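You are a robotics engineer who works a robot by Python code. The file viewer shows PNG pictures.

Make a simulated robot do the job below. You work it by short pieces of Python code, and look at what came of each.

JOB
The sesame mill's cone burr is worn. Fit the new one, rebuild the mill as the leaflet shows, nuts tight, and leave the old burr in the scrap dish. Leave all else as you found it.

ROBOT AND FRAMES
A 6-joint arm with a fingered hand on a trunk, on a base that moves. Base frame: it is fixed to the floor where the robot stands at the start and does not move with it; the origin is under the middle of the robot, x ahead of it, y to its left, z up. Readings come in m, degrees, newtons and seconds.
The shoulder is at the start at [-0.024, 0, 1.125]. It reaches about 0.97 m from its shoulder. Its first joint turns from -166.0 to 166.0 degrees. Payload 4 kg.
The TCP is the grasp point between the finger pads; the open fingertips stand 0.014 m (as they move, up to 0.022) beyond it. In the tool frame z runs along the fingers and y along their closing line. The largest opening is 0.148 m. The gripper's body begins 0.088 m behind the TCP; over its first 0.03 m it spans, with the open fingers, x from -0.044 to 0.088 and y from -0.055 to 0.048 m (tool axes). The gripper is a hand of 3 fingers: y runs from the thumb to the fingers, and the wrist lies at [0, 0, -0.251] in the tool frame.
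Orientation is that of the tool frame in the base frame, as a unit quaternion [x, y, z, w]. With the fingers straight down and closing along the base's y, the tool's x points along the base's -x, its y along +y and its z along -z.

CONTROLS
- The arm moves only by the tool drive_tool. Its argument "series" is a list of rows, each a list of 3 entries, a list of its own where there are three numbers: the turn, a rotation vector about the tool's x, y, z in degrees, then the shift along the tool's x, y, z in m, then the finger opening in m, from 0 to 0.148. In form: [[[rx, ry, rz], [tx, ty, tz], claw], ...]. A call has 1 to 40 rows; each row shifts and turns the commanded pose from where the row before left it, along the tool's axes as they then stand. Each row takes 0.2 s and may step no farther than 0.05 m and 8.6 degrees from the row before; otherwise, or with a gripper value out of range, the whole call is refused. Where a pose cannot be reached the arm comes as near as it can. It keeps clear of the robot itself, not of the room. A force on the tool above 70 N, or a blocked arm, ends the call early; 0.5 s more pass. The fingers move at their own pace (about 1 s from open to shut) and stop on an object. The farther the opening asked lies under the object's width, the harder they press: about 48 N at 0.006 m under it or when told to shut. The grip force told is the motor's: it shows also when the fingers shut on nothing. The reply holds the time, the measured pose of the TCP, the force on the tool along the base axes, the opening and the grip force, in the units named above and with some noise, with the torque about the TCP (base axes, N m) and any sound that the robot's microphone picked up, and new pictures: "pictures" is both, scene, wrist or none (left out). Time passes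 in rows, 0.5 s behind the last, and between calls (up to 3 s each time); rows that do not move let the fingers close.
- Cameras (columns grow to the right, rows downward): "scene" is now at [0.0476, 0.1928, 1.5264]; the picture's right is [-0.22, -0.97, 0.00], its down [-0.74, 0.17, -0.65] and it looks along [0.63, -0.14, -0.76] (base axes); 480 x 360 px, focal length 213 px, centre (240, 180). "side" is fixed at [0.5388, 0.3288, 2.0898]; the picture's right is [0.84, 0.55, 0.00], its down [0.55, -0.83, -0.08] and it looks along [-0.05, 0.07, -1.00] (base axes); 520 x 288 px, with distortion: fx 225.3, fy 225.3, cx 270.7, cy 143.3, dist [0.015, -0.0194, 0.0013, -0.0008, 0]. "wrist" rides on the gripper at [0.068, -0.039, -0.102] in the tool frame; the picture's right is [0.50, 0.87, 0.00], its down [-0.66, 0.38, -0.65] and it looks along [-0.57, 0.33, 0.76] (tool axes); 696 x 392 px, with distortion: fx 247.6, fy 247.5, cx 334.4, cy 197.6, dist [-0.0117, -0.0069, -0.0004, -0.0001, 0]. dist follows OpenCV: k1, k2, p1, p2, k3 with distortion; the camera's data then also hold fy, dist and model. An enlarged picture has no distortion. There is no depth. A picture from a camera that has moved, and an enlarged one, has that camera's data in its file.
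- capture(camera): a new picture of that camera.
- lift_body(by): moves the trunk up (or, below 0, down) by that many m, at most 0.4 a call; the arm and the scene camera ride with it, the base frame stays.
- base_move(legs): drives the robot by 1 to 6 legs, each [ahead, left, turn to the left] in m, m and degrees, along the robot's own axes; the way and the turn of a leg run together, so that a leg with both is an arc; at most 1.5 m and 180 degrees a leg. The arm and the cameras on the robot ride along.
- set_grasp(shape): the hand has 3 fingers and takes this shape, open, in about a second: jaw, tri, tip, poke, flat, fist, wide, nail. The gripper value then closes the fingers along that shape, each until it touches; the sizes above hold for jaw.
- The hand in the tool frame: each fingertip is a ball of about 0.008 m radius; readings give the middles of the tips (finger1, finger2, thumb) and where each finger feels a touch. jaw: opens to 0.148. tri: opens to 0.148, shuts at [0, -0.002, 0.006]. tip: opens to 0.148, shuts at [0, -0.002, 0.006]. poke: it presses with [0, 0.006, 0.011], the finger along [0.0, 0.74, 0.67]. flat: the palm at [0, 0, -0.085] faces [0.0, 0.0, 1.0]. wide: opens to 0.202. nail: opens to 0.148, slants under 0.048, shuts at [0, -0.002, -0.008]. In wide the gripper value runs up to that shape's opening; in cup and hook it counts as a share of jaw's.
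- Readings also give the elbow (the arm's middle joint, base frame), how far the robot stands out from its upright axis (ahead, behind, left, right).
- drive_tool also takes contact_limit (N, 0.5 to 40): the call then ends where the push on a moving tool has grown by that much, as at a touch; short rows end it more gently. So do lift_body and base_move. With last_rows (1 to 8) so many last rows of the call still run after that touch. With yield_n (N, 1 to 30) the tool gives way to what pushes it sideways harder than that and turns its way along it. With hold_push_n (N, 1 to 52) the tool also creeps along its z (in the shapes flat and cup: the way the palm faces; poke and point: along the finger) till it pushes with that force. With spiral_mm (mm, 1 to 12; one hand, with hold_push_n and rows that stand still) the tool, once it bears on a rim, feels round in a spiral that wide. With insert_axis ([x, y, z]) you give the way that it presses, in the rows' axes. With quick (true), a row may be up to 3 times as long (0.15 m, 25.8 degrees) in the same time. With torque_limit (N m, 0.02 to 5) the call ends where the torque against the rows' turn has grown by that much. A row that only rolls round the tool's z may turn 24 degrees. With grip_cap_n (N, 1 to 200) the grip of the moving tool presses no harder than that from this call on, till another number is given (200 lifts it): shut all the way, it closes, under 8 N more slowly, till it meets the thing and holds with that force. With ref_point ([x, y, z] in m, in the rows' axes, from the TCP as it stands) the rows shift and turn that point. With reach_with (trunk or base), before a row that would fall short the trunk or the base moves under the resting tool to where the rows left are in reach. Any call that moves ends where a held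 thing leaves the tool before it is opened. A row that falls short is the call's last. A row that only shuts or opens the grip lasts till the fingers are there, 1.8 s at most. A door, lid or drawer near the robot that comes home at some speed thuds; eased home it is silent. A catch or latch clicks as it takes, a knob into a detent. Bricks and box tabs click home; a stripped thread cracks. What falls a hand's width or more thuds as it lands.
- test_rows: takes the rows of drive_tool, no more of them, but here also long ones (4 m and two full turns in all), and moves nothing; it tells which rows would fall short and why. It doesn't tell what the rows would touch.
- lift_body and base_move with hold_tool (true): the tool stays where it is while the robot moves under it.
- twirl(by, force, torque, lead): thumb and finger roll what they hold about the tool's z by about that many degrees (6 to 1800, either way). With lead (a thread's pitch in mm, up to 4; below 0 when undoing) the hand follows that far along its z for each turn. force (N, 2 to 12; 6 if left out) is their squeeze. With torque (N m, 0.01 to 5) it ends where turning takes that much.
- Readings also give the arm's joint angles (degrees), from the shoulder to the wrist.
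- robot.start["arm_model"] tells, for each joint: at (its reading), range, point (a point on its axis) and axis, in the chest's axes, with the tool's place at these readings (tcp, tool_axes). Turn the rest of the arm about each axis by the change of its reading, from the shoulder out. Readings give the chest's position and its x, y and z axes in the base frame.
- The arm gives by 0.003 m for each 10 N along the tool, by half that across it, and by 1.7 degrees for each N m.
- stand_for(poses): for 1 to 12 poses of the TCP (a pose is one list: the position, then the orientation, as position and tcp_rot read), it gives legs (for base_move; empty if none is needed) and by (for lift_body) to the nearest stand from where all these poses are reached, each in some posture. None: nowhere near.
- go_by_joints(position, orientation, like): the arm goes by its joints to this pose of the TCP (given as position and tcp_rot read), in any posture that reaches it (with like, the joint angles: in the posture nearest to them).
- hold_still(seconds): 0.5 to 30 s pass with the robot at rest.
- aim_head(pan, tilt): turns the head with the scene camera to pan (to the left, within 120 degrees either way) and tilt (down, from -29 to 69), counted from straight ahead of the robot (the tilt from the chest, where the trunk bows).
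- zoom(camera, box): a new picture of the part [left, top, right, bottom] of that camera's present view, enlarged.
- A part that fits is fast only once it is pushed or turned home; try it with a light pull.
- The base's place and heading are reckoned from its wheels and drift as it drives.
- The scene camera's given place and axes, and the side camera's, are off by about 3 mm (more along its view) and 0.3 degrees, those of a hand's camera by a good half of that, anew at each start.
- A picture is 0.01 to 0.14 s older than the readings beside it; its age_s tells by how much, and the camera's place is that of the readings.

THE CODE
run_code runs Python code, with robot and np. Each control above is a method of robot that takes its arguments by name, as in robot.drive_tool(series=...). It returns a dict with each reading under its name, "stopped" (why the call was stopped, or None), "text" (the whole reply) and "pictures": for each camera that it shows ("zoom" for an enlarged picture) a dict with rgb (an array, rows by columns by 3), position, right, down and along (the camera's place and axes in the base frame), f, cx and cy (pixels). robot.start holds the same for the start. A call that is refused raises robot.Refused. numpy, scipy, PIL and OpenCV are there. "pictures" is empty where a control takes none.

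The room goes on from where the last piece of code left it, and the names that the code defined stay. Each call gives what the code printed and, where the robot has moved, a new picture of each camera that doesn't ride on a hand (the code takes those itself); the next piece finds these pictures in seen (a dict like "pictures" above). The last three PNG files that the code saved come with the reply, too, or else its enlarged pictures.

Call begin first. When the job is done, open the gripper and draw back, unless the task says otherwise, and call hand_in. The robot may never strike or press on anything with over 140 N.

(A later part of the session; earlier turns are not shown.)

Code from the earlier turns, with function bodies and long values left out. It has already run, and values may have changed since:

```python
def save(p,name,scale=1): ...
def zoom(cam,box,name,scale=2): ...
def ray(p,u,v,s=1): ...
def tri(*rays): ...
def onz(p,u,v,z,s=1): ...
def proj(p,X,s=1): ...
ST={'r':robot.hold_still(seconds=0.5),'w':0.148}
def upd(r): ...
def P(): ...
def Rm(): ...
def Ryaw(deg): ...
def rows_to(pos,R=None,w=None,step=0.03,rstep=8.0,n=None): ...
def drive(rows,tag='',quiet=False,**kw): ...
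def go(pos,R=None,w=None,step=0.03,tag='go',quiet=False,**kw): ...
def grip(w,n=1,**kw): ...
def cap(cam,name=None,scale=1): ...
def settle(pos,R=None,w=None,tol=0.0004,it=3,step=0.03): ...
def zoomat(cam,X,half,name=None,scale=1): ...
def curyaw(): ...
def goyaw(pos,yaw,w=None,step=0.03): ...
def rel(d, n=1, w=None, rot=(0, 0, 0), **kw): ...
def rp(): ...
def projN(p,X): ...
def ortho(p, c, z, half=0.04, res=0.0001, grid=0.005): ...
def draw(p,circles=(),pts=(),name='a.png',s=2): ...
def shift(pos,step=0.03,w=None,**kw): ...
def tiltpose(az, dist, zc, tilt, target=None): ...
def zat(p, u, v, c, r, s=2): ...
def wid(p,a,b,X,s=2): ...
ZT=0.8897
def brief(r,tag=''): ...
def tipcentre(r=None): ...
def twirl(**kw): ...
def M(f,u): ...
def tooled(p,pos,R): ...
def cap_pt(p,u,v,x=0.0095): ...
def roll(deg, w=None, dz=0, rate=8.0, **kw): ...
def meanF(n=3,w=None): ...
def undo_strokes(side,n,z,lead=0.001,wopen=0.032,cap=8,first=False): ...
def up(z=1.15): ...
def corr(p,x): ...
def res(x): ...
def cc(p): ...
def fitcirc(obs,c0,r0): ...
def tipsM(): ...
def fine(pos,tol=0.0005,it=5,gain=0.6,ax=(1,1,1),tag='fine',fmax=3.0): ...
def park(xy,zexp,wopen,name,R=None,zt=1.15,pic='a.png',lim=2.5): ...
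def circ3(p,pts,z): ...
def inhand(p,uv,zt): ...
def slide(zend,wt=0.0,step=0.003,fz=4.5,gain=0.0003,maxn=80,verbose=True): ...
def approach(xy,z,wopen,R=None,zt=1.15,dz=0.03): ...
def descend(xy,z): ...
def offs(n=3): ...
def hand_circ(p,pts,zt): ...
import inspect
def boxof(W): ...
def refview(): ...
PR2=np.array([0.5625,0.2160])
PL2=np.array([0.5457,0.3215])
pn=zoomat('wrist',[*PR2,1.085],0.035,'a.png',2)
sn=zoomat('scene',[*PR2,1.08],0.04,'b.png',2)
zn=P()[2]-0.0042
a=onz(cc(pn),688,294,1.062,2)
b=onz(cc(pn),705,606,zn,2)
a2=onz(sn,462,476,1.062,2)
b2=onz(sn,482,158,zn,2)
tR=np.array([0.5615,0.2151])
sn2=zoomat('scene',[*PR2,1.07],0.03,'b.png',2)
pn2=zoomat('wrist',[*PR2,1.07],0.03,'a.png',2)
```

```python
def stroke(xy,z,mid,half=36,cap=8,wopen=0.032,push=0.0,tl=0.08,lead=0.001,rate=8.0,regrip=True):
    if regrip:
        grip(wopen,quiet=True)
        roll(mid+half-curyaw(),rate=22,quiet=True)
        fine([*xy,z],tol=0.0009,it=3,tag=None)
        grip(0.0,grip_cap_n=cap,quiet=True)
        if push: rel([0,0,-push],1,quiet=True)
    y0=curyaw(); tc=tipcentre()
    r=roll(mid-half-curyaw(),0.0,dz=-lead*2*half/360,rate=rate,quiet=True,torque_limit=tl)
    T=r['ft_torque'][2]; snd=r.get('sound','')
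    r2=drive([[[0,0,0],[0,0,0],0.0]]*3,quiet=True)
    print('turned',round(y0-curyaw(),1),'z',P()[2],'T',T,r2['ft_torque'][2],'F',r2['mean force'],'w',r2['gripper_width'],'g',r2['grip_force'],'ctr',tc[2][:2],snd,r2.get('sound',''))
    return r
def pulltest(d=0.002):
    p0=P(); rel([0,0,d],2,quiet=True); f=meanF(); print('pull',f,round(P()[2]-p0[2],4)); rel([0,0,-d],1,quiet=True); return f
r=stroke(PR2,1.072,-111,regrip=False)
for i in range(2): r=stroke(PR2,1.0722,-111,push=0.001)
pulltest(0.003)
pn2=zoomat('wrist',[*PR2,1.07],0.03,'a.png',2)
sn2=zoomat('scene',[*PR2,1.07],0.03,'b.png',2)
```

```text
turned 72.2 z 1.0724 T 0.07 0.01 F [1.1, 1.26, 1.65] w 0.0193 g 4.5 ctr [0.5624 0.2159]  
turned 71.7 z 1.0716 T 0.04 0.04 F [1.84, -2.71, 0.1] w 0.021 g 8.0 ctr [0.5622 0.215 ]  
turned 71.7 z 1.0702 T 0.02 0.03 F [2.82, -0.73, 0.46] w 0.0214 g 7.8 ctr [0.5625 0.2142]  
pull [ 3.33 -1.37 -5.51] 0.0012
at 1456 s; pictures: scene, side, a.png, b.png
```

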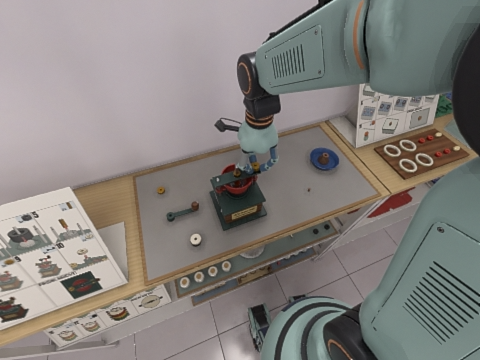

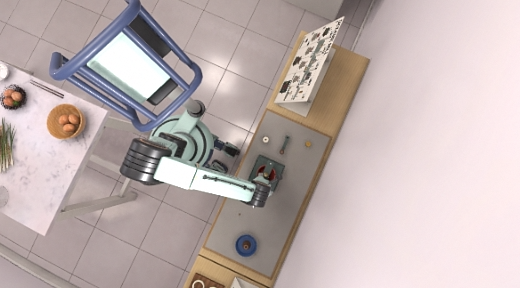

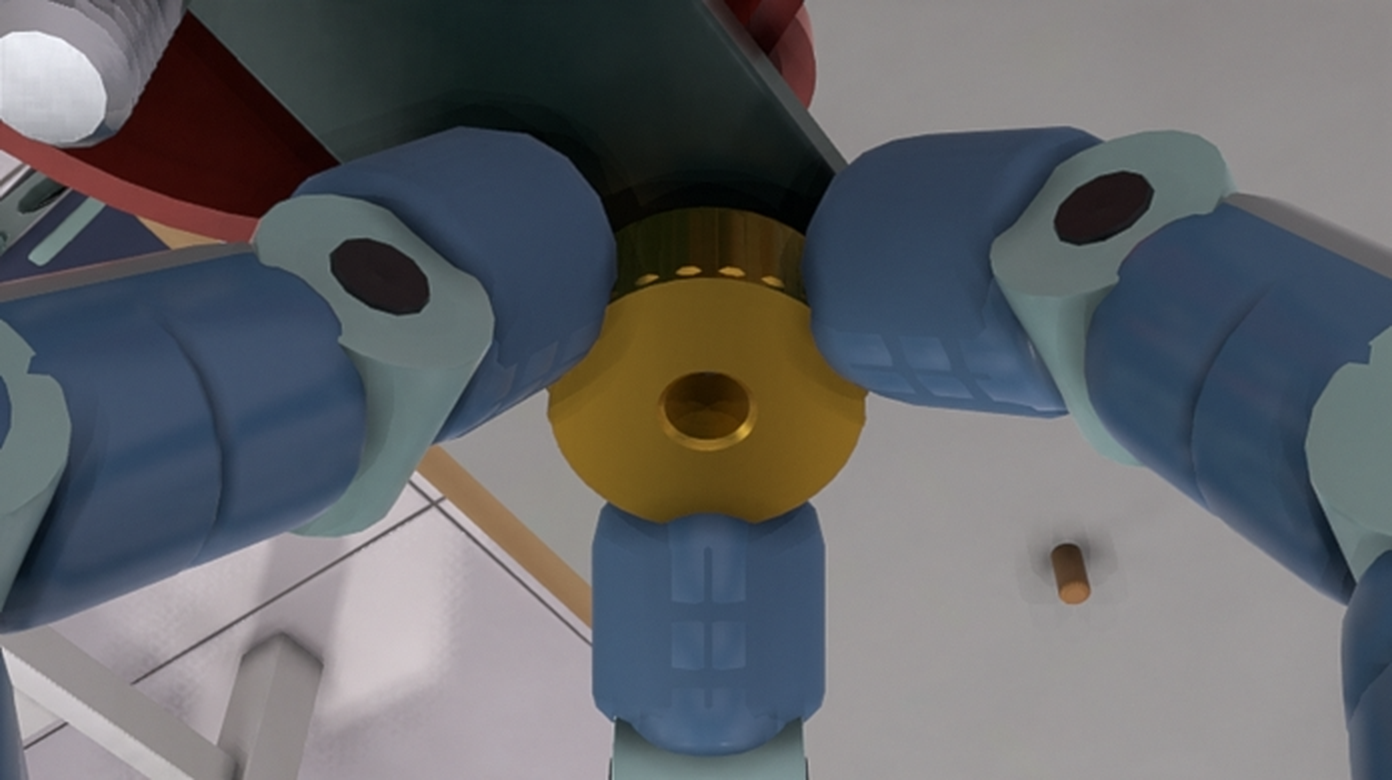

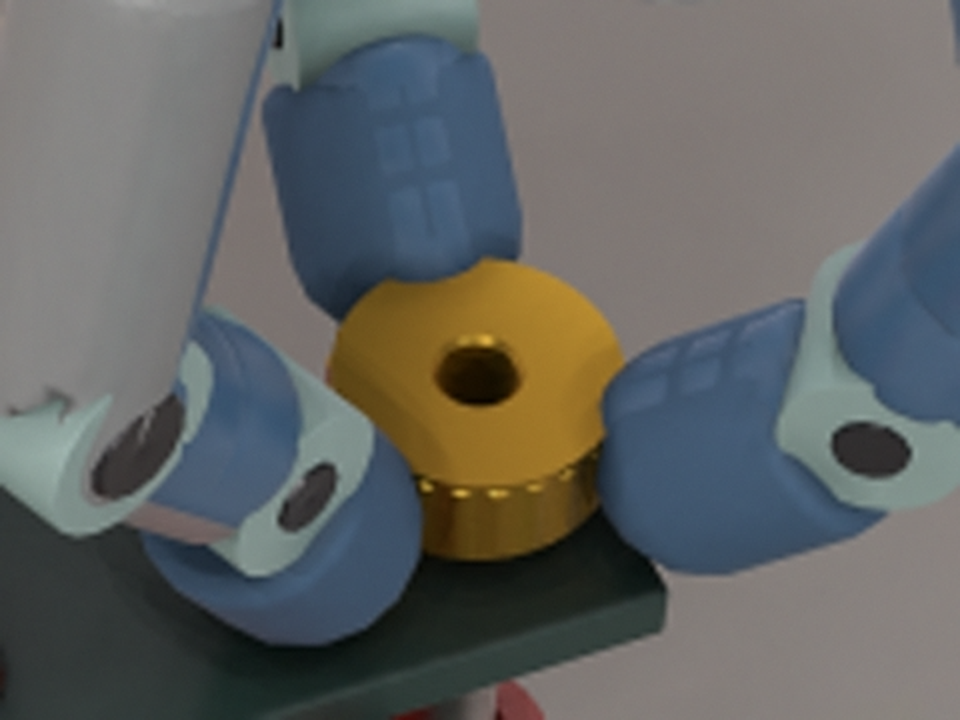

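```python
xyR=np.array([0.5633,0.2153]); z=1.0715; nst=3
for i in range(13):
    z=max(z-0.0002,1.0688)
    r=stroke(xyR,z,-111); nst+=1
    if r['stopped']: break
print(nst,z)
sn2=zoomat('scene',[*PR2,1.07],0.03,'b.png',2)
pn2=zoomat('wrist',[*PR2,1.07],0.03,'a.png',2)
```

```text
turned 71.6 z 1.0713 T 0.02 0.04 F [-0.56, -2.25, 0.18] w 0.0179 g 8.1 ctr [0.5629 0.2149]  
turned 72.0 z 1.0712 T 0.01 0.04 F [-0.36, -1.31, 0.11] w 0.0195 g 8.0 ctr [0.5618 0.2157]  
turned 72.1 z 1.0701 T 0.04 0.05 F [-0.56, -2.41, -0.04] w 0.0197 g 8.2 ctr [0.5627 0.2154]  
turned 71.4 z 1.07 T 0.01 0.03 F [0.07, -0.58, 0.1] w 0.0189 g 7.8 ctr [0.5628 0.2155]  
turned 71.9 z 1.0706 T 0.04 0.05 F [-3.16, -2.16, 0.02] w 0.0225 g 7.8 ctr [0.5615 0.2151]  
turned 71.4 z 1.0714 T 0.02 0.04 F [2.48, -1.87, -0.2] w 0.0183 g 7.7 ctr [0.5614 0.2157]  
turned 71.6 z 1.0697 T 0.0 0.01 F [-0.52, -1.33, 0.31] w 0.0187 g 5.4 ctr [0.562  0.2149]  
turned 72.0 z 1.0689 T 0.02 0.0 F [-0.84, 0.15, -0.01] w 0.0205 g 5.5 ctr [0.5627 0.2156]  
turned 71.6 z 1.0681 T -0.01 0.01 F [-0.59, -0.31, 0.2] w 0.0207 g 7.6 ctr [0.5631 0.215 ]  
turned 71.8 z 1.0682 T 0.05 0.01 F [-1.25, -2.78, 0.03] w 0.0214 g 8.1 ctr [0.5612 0.2146]  
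turned 71.2 z 1.0691 T 0.04 0.01 F [-0.2, -1.12, 0.25] w 0.019 g 7.5 ctr [0.5632 0.2149]  
turned 71.8 z 1.0681 T 0.0 0.01 F [-2.16, 3.1, -0.06] w 0.0204 g 7.4 ctr [0.5628 0.2143]  
turned 72.1 z 1.0674 T 0.04 0.03 F [-0.4, -0.17, -0.04] w 0.0205 g 8.0 ctr [0.5622 0.2149]  
16 1.0689000000000002
at 1555 s; pictures: scene, side, b.png, a.png
```

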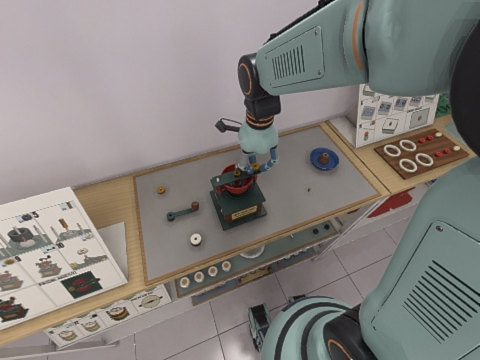

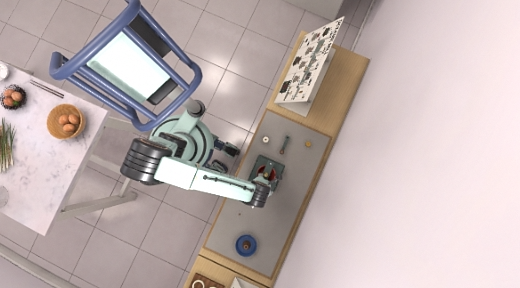

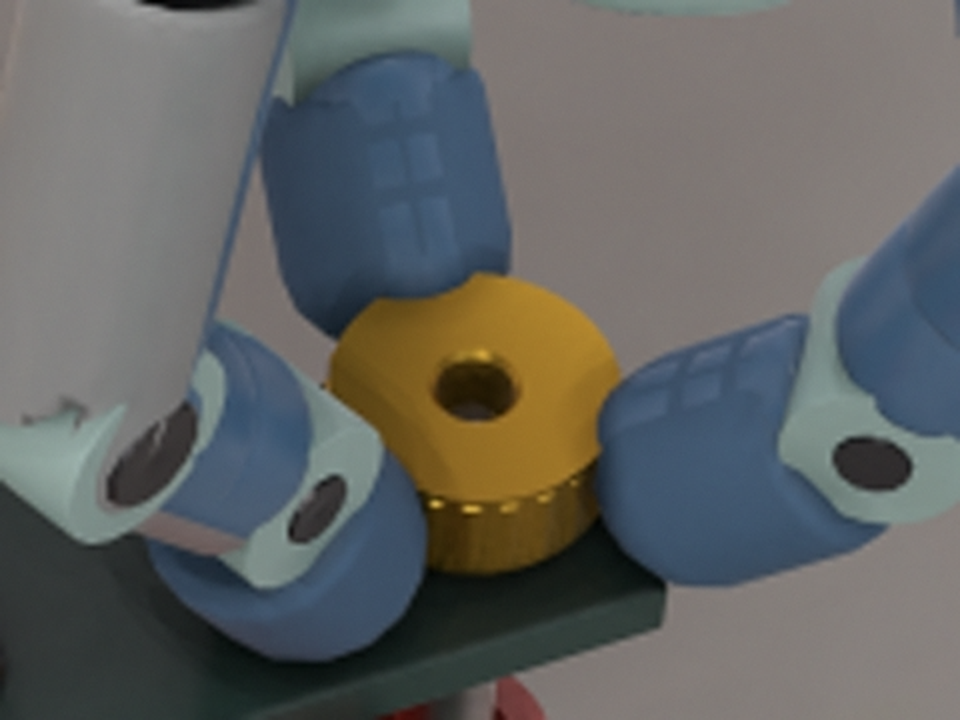

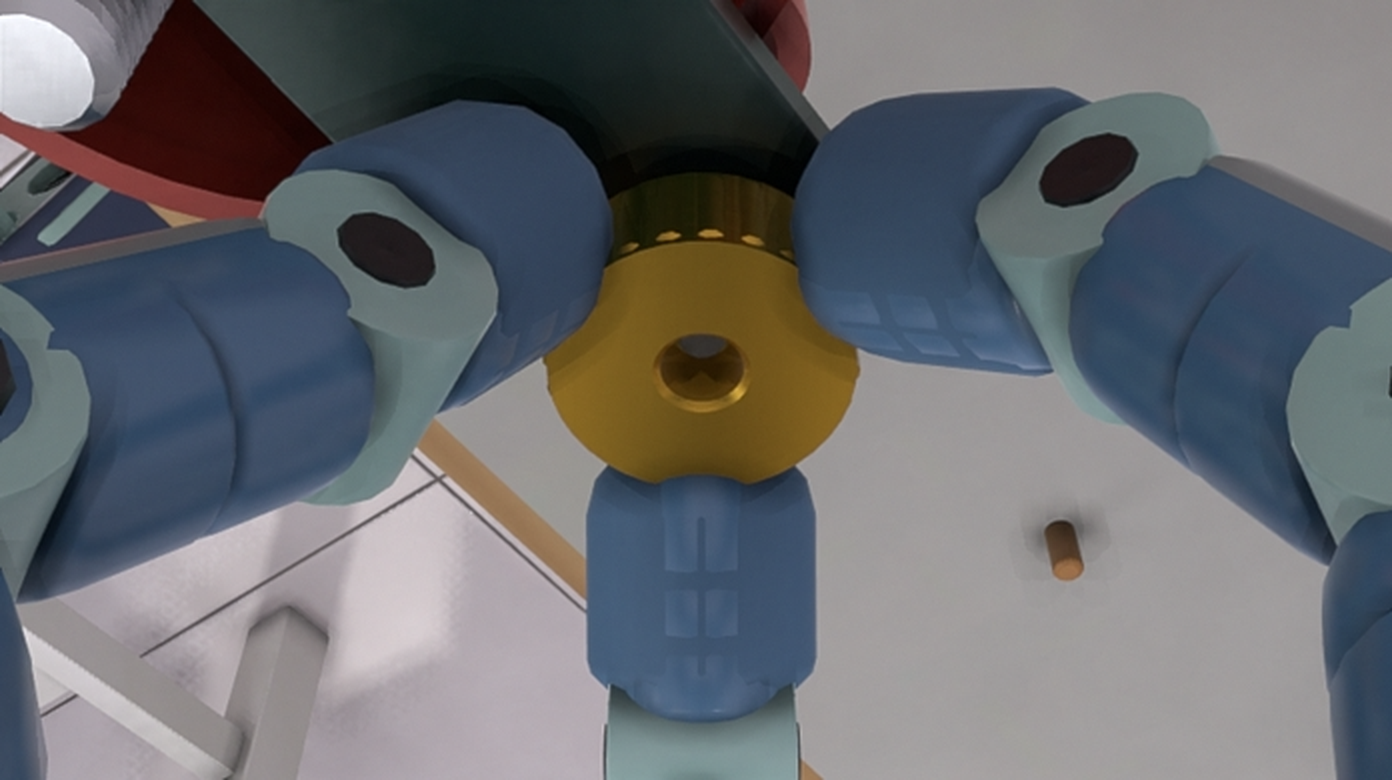

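```python
xyR=np.array([0.5630,0.2150])
for i in range(10):
    r=stroke(xyR,1.0693,-111,rate=5.0,tl=0.07); nst+=1
    if r['stopped'] or abs(ST['r']['ft_torque'][2])>0.085: break
print(nst); print(r['stopped'])
sn2=zoomat('scene',[*PR2,1.07],0.03,'b.png',2)
pn2=zoomat('wrist',[*PR2,1.07],0.03,'a.png',2)
```

```text
turned 71.7 z 1.0689 T 0.0 0.04 F [-2.32, 0.54, 0.19] w 0.0196 g 8.0 ctr [0.5622 0.2144]  
turned 72.2 z 1.0689 T 0.05 -0.02 F [-1.01, -0.62, -0.07] w 0.0222 g 7.8 ctr [0.5639 0.2152]  
turned 72.1 z 1.0696 T 0.03 0.0 F [-0.47, -0.35, 0.23] w 0.0209 g 5.2 ctr [0.5625 0.2147]  
turned 71.6 z 1.0698 T 0.05 0.03 F [-2.6, 1.01, -0.17] w 0.0188 g 7.6 ctr [0.5636 0.2166]  
roll t 1595.9 [0.5634, 0.2142, 1.068] F [-0.7, 0.3, 0.4] T [-0.04, 0.02, 0.07] w 0.0208 g 8.2 rpy [  -0.32    0.13 -134.72] STOP: stopped in row 13: the torque grew by the amount asked; the commanded pose is now the measured one {'touch': [[0.0116, 0.006, 0.0059], [-0.0099, 0.0059, 0.0053], [0.0009, -0.0126, 0.0055]]}
turned 59.4 z 1.068 T 0.07 0.06 F [0.23, -0.14, 0.0] w 0.0208 g 7.7 ctr [0.5634 0.2138]  
21
stopped in row 13: the torque grew by the amount asked; the commanded pose is now the measured one
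at 1597 s; pictures: scene, side, b.png, a.png
```

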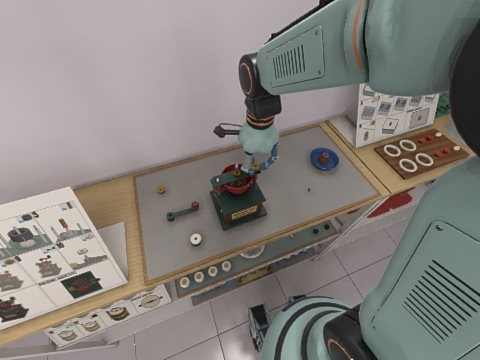

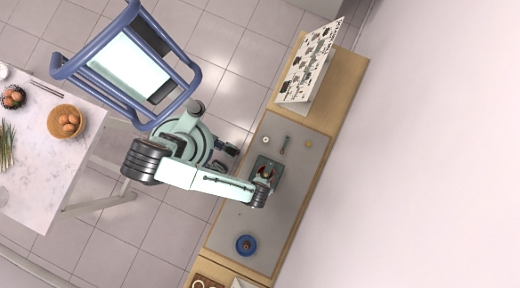

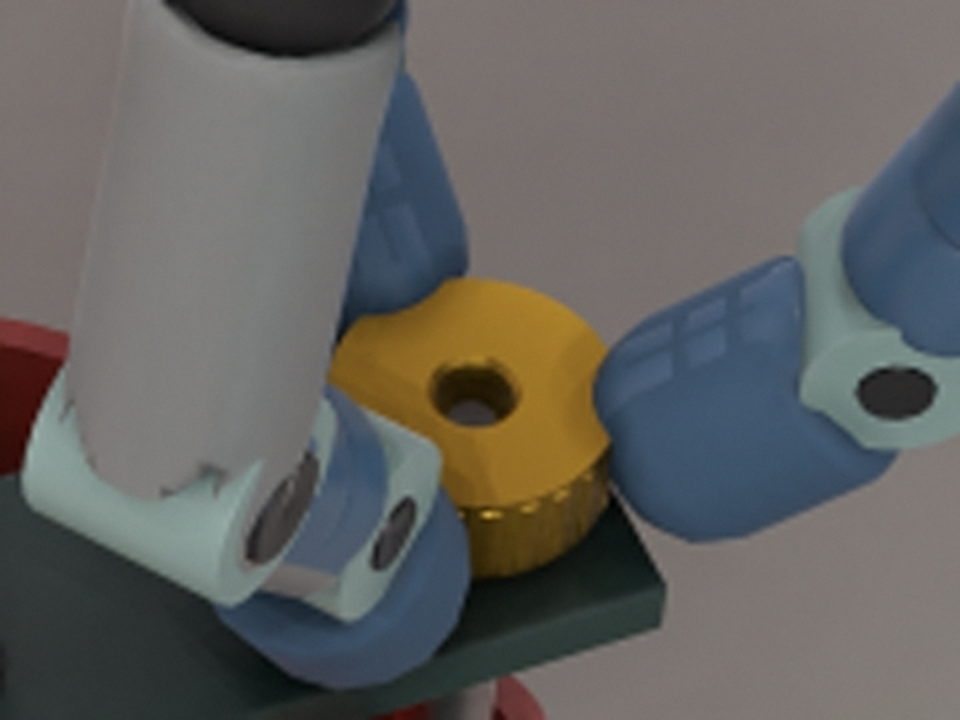

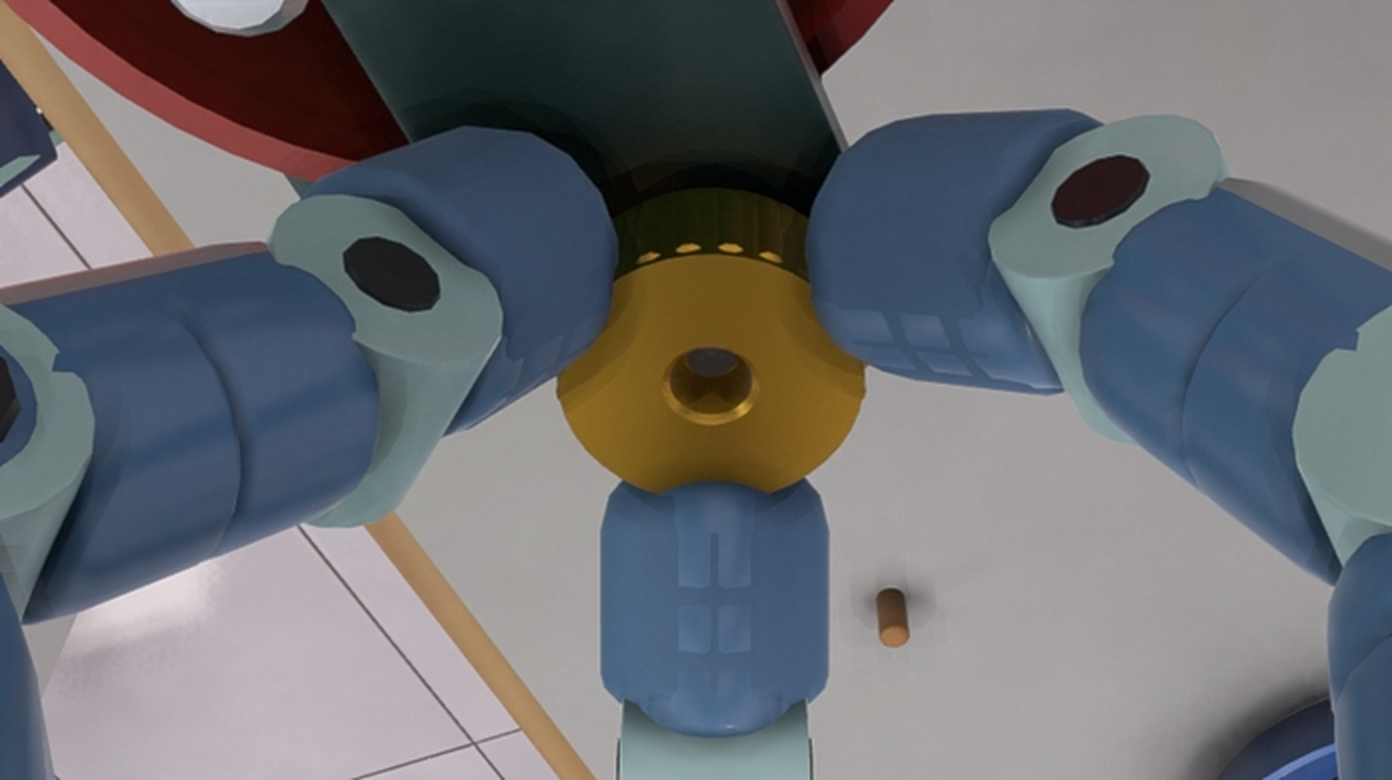

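```python
def meanT(n=4):
    T=[]
    for i in range(n):
        r=upd(robot.hold_still(seconds=0.5)); T.append(r['ft_torque'][2])
        if r.get('sound'): print('SOUND',r['sound'])
    return float(np.mean(T))
def tighten(xy,z,y0,target,cap=20,step=2.0,maxdeg=40,wopen=0.032):
    grip(wopen,quiet=True)
    roll(y0-curyaw(),rate=22,quiet=True)
    fine([*xy,z],tol=0.0007,it=4,tag=None)
    T0=meanT(3)
    grip(0.0,grip_cap_n=cap,quiet=True)
    print('T0',round(T0,3),'gripped',round(meanT(3),3),ST['r']['grip_force'],ST['r']['mean force'],P())
    ya=curyaw()
    while ya-curyaw()<maxdeg:
        r=roll(-step,0.0,quiet=True); T=meanT(3)
        print(round(ya-curyaw(),1),round(T,3),ST['r']['grip_force'],ST['r']['mean force'],r.get('sound',''))
        if T>=target or r.get('sound'): break
    return T
pA=zoomat('scene',[*PR2,1.06],0.02)
T=tighten(xyR,1.0690,-100,0.15)
pn2=zoomat('wrist',[*PR2,1.07],0.03,'a.png',2)
```

```text
T0 0.0 gripped 0.013 13.6 [-1.41, -0.16, -0.16] [0.5633 0.2158 1.0684]
2.1 0.01 17.8 [-0.66, 0.39, -0.85] 
4.2 0.027 20.9 [-0.4, 0.17, -2.52] 
5.9 0.013 16.8 [0.26, 0.32, -0.53] 
8.0 0.063 20.2 [2.14, 2.56, -2.03] 
9.9 0.063 20.0 [2.69, 2.17, -0.19] 
11.8 0.097 20.1 [0.88, 3.08, -1.34] 
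13.9 0.107 19.9 [2.27, 1.95, -2.19] 
15.8 0.113 19.3 [2.31, 1.68, -0.07] 
17.9 0.107 20.1 [2.26, 2.21, -0.28] 
19.9 0.107 20.2 [2.64, 1.8, 0.15] 
21.6 0.083 20.4 [0.36, 3.05, 0.0] 
23.9 0.127 20.6 [2.69, 1.76, 0.2] 
25.7 0.15 19.9 [0.95, 2.61, -0.16]
at 1631 s; pictures: scene, side, a.png
```

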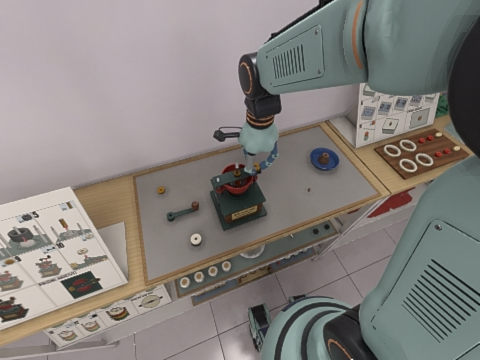

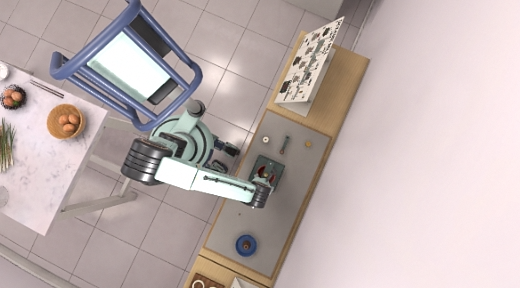

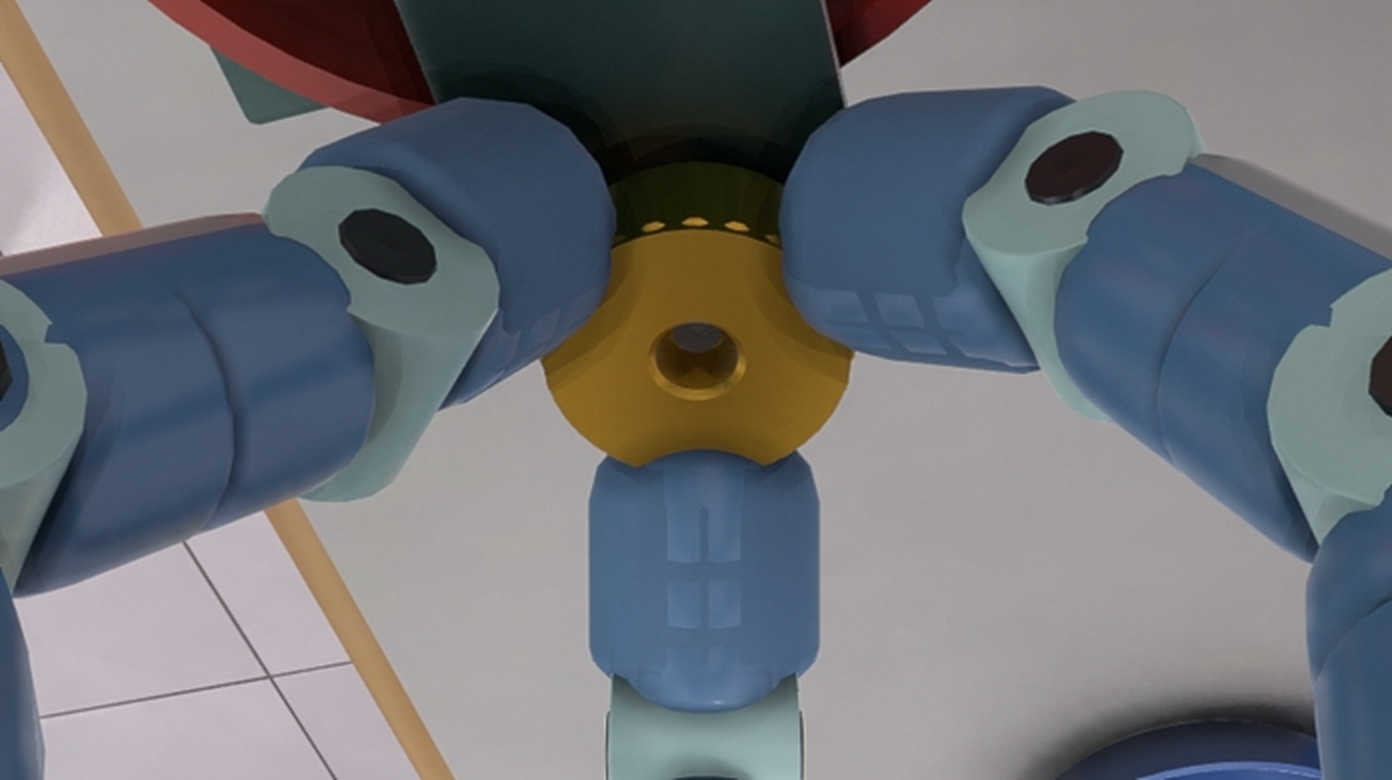

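```python
def nutpic(): 
    return robot.zoom(camera='wrist',box=[280.,140.,396.,205.])['pictures']['zoom']
from PIL import Image
def stack(ps,name,scale=1):
    im=np.vstack([p['rgb'] for p in ps]); im=Image.fromarray(im.astype(np.uint8)); im=im.resize((im.width*scale,im.height*scale),Image.LANCZOS); im.save(name)
q0=nutpic(); print(curyaw(),meanT(4),ST['r']['fingertips'])
roll(-3,0.0,quiet=True); print(curyaw(),meanT(4),ST['r']['fingertips']); q1=nutpic()
roll(-3,0.0,quiet=True); print(curyaw(),meanT(4),ST['r']['fingertips']); q2=nutpic()
stack([q0,q1,q2],'a.png',1)
```

```text
-125.48609059784957 0.1325 [[0.0136, 0.0078, 0.0047], [-0.0157, 0.0092, 0.0053], [0.0001, -0.0166, 0.0053]]
-128.56096563697145 0.1375 [[0.0136, 0.0078, 0.0047], [-0.0157, 0.0092, 0.0053], [0.0001, -0.0166, 0.0053]]
-131.84224909090733 0.14250000000000002 [[0.0136, 0.0078, 0.0047], [-0.0157, 0.0092, 0.0053], [0.0001, -0.0166, 0.0053]]
at 1638 s; pictures: scene, side, a.png
```

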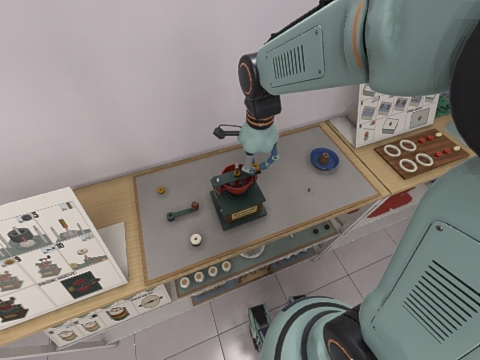

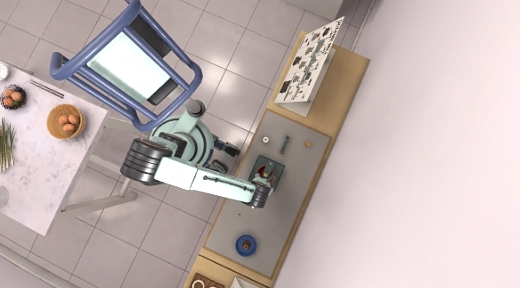

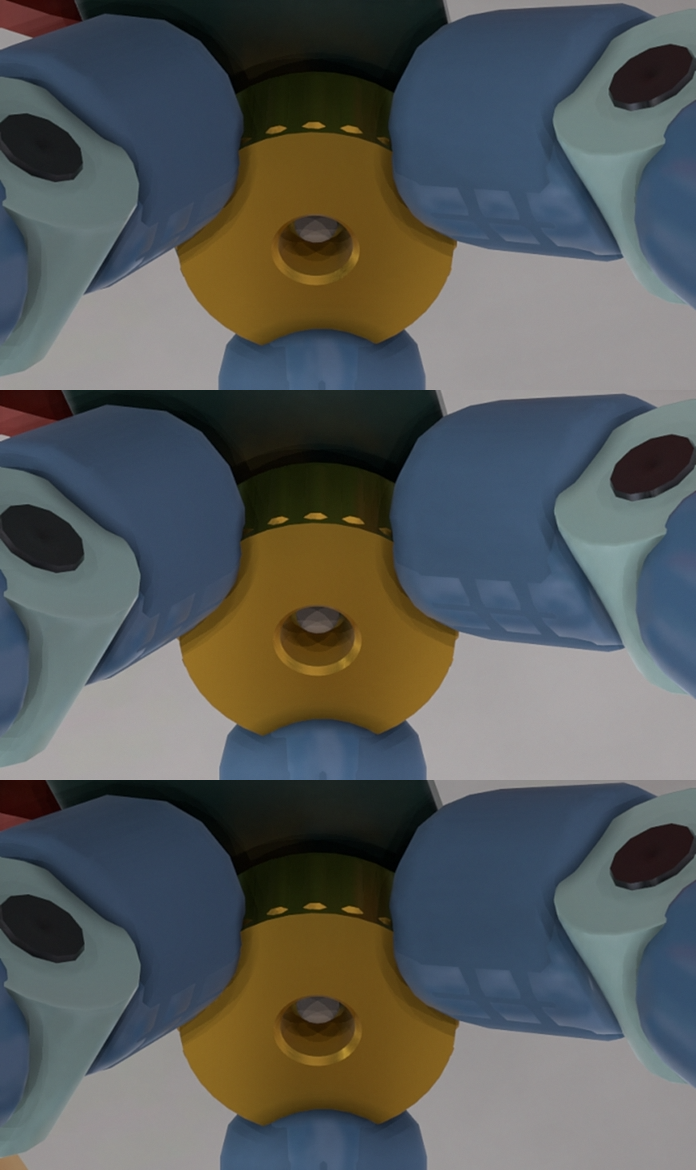

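```python
ya=curyaw()
for i in range(4):
    r=roll(-3.5,0.0,quiet=True); T=meanT(4); print(round(ya-curyaw(),1),round(T,3),ST['r']['grip_force'],ST['r']['mean force'],r.get('sound',''))
    if T>=0.2: break
q3=nutpic(); stack([q2,q3],'a.png',1)
```

```text
3.4 0.155 20.0 [0.18, -0.58, -0.16] 
6.6 0.175 20.3 [0.0, -0.48, 0.12] 
10.1 0.168 20.1 [-0.14, -0.68, 0.04] 
13.7 0.17 19.9 [-0.15, -0.46, 0.33]
at 1649 s; pictures: scene, side, a.png
```

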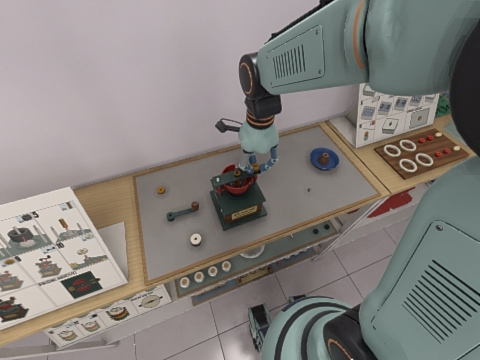

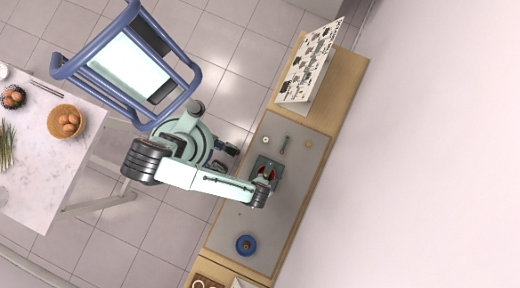

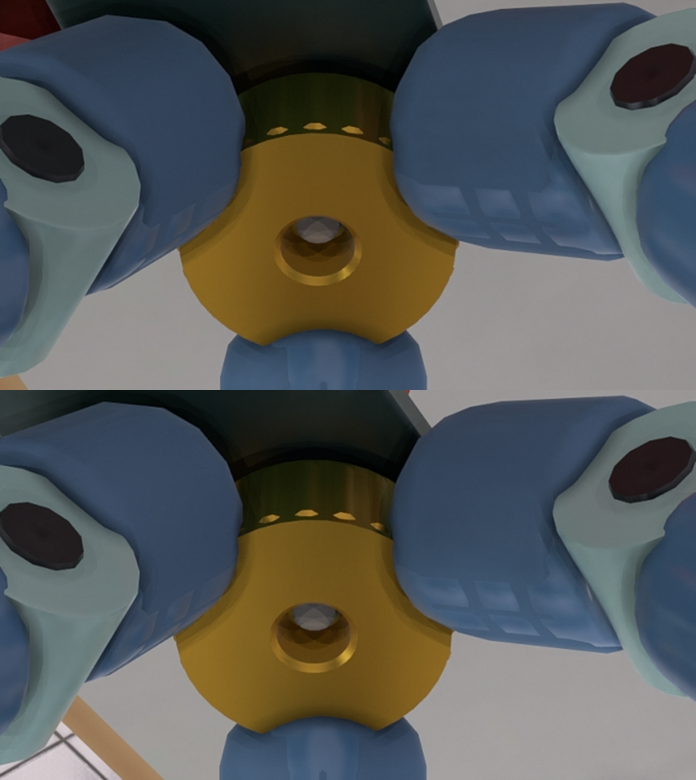

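```python
grip(0.034,2,quiet=True)
roll(-111-curyaw(),rate=20,quiet=True)
rel([0,0,0.03],4,contact_limit=3)
shift([*P()[:2],1.15],quiet=True)
nL=np.array([0.6535,0.5178])
goyaw([*nL,1.15],-60,0.040)
shift([*nL,0.94],quiet=True); fine([*nL,0.927],tol=0.0008,it=3)
pn=zoomat('wrist',[*nL,0.905],0.04,'a.png',2)
print(proj(cc(pn),[*nL,0.9027])*2)
```

```text
t 1653.3 [0.5624, 0.2148, 1.0984] F [0.1, -1.4, -0.3] T [-0.01, -0.02, 0.03] w 0.0345 g 0.0 rpy [  -0.19    0.13 -111.1 ]  
fine t 1660.3 [0.6535, 0.5166, 0.9278] F [0.2, -0.7, -0.1] T [-0.03, 0.01, -0.03] w 0.0398 g 0.0 rpy [ -0.02   0.26 -60.41]  
[690.9734 397.8474]
at 1660 s; pictures: scene, side, a.png
```

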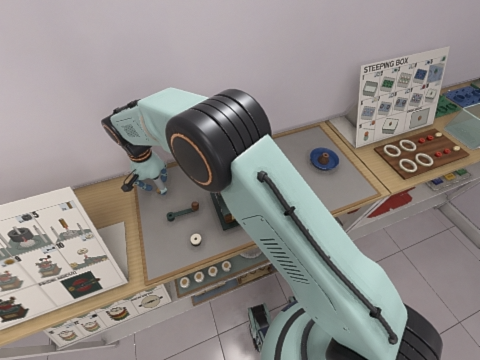

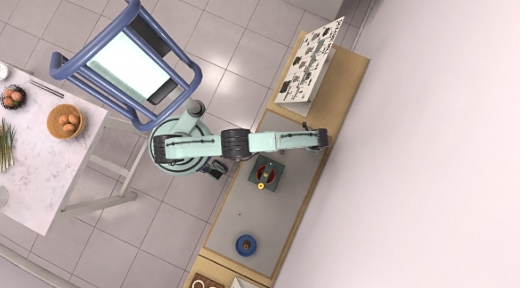

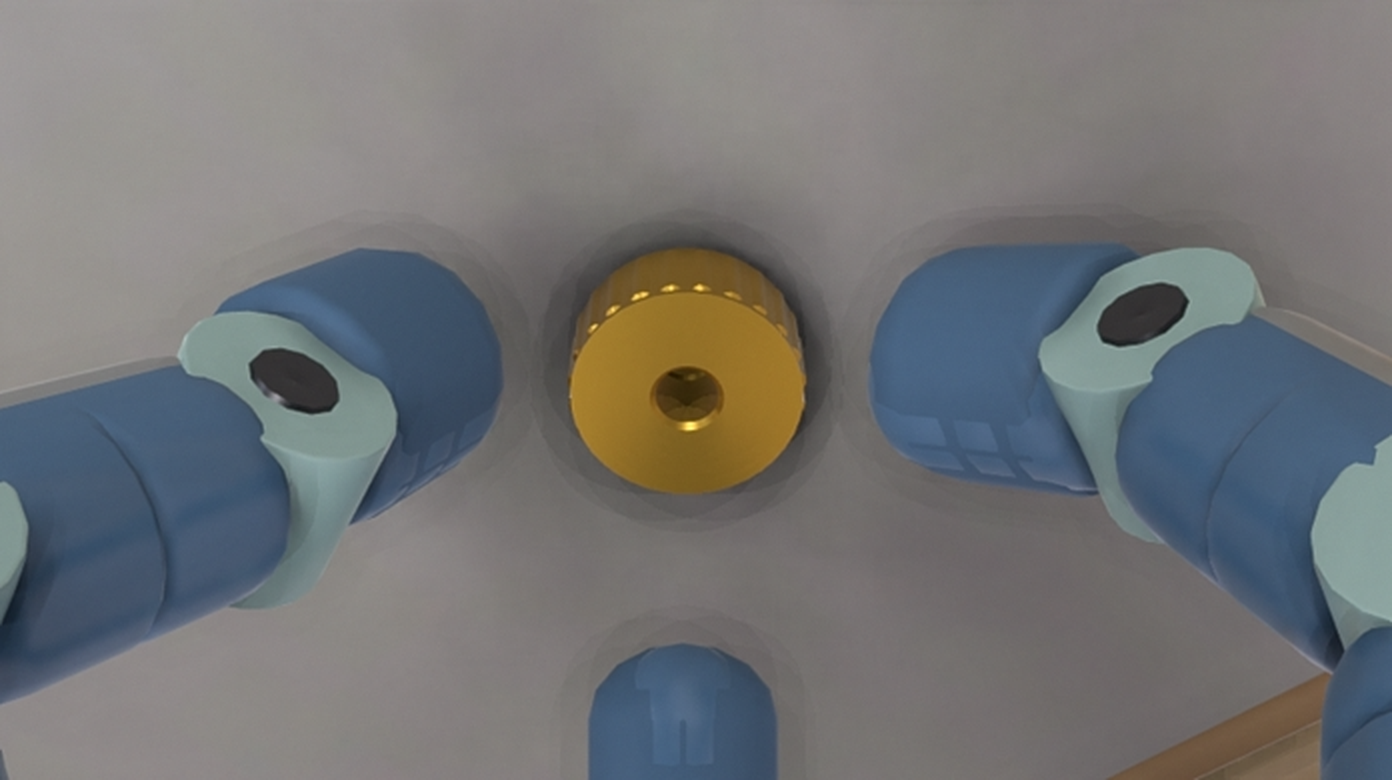

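```python
nL=onz(cc(pn),688,398,0.9027,2)[:2]; print(nL)
descend(nL,0.9058)
grip(0.0,grip_cap_n=7)
print(meanF(),tipcentre())
zgN=P()[2]-ZT
rel([0,0,0.012],3,quiet=True)
print(meanF(),tipcentre(),zgN,ST['r']['grip_force'])
shift([*P()[:2],1.15],step=0.025,quiet=True)
go([*PL2,1.15],Ryaw(-15),step=0.025,quiet=True)
shift([*PL2,1.125],quiet=True); fine([*PL2,1.118])
pn=zoomat('wrist',[*PL2,1.085],0.035,'a.png',2)
sn=zoomat('scene',[*PL2,1.08],0.04,'b.png',2)
```

```text
[0.6533 0.5175]
fine t 1664.7 [0.6537, 0.5187, 0.906] F [0.5, -0.2, 0.0] T [-0.03, -0.01, 0.03] w 0.0398 g 0.1 rpy [ -0.02   0.26 -60.41]  
grip t 1666.0 [0.6537, 0.519, 0.9063] F [-0.3, 0.7, 0.2] T [-0.02, 0.02, 0.04] w 0.0195 g 4.1 rpy [ -0.02   0.26 -60.41]  {'mean force': [-0.1, 0.0, 0.15], 'touch': [[0.0088, 0.0052, 0.0061], [-0.0139, 0.0058, 0.006], [-0.0011, -0.0114, 0.0067]]}
[-0.29 -0.11 -0.02] (array([-0.0018,  0.0006,  0.0056]), np.float64(0.017853314178290038), array([0.6552, 0.5175, 0.9004]))
[ 0.24 -0.13 -0.18] (array([-0.0024,  0.0002,  0.0057]), np.float64(0.017554880822769344), array([0.6558, 0.5176, 0.9122])) 0.01629999999999998 7.2
fine t 1676.7 [0.5445, 0.3227, 1.1188] F [0.6, 0.2, 0.8] T [0.01, -0.01, -0.02] w 0.0205 g 7.0 rpy [ -0.21  -0.14 -14.93]  {'touch': [[0.0094, 0.0043, 0.0049], [-0.0123, 0.0061, 0.0056], [-0.0013, -0.0123, 0.0053]]}
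at 1677 s; pictures: scene, side, a.png, b.png
```

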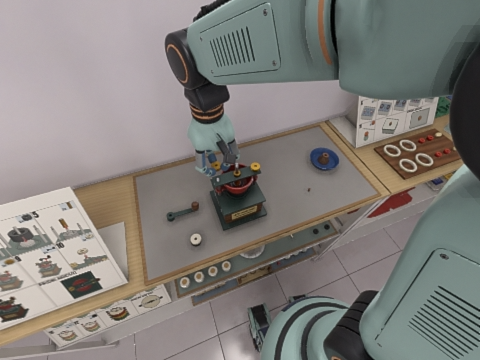

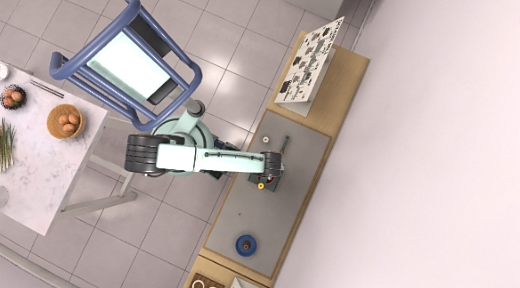

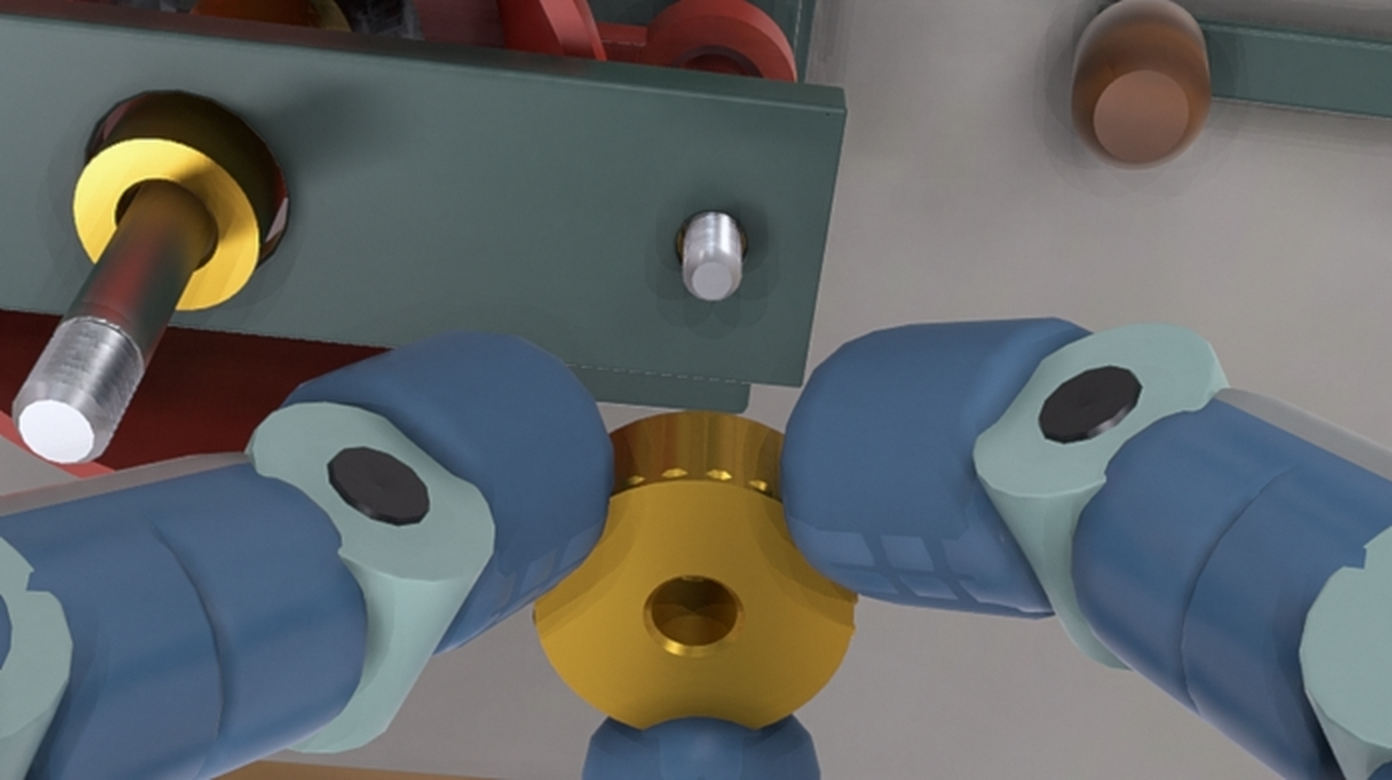

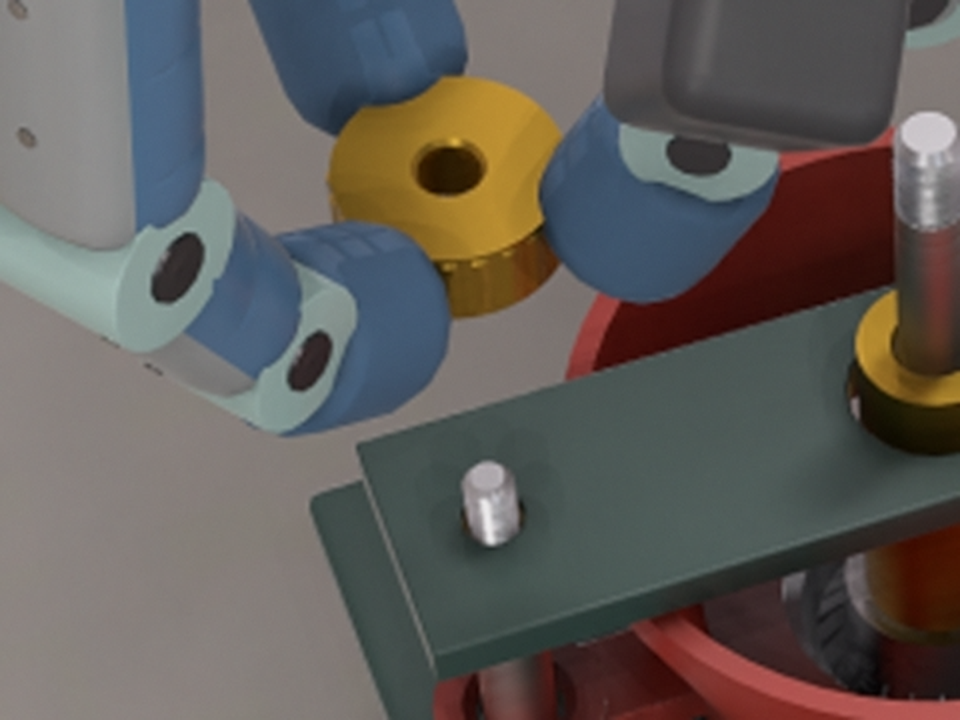

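```python
zn=P()[2]-zgN+0.013
a=onz(cc(pn),711,280,1.062,2); b=onz(cc(pn),694,614,zn,2); print('wrist',a,b,(a-b)[:2])
a2=onz(sn,488,474,1.062,2); b2=onz(sn,450,167,zn,2); print('scene',a2,b2,(a2-b2)[:2])
tL=P()[:2]+((a-b)[:2]+(a2-b2)[:2])/2; print(tL)
shift([*tL,1.088],step=0.006,contact_limit=3)
fine([*tL,1.0818],tol=0.0004,it=6)
sn2=zoomat('scene',[*PL2,1.07],0.03,'b.png',2)
pn2=zoomat('wrist',[*PL2,1.07],0.03,'a.png',2)
print(proj(sn2,[a2[0],a2[1],P()[2]-zgN+0.013])*2, proj(sn2,[a2[0],a2[1],1.062])*2)
```

```text
wrist [0.5451 0.3212 1.062 ] [0.5462 0.3204 1.1155] [-0.0012  0.0008]
scene [0.5439 0.3223 1.062 ] [0.5453 0.3215 1.1155] [-0.0014  0.0008]
[0.5432 0.3235]
 t 1678.4 [0.5437, 0.3234, 1.0871] F [0.8, -0.1, -0.3] T [0.0, 0.01, -0.01] w 0.0199 g 6.7 rpy [ -0.33  -0.16 -14.93]  {'touch': [[0.009, 0.0044, 0.0048], [-0.0134, 0.0053, 0.0063], [-0.0007, -0.0124, 0.0056]]}
fine t 1681.8 [0.5421, 0.3247, 1.0813] F [0.2, 0.1, -0.9] T [0.03, 0.02, -0.03] w 0.0197 g 7.6 rpy [ -0.21  -0.14 -14.93]  {'touch': [[0.0092, 0.0037, 0.0054], [-0.0141, 0.0044, 0.0058], [-0.0011, -0.0122, 0.0071]]}
[473.3553 337.328 ] [489.8083 448.6371]
at 1682 s; pictures: scene, side, b.png, a.png
```

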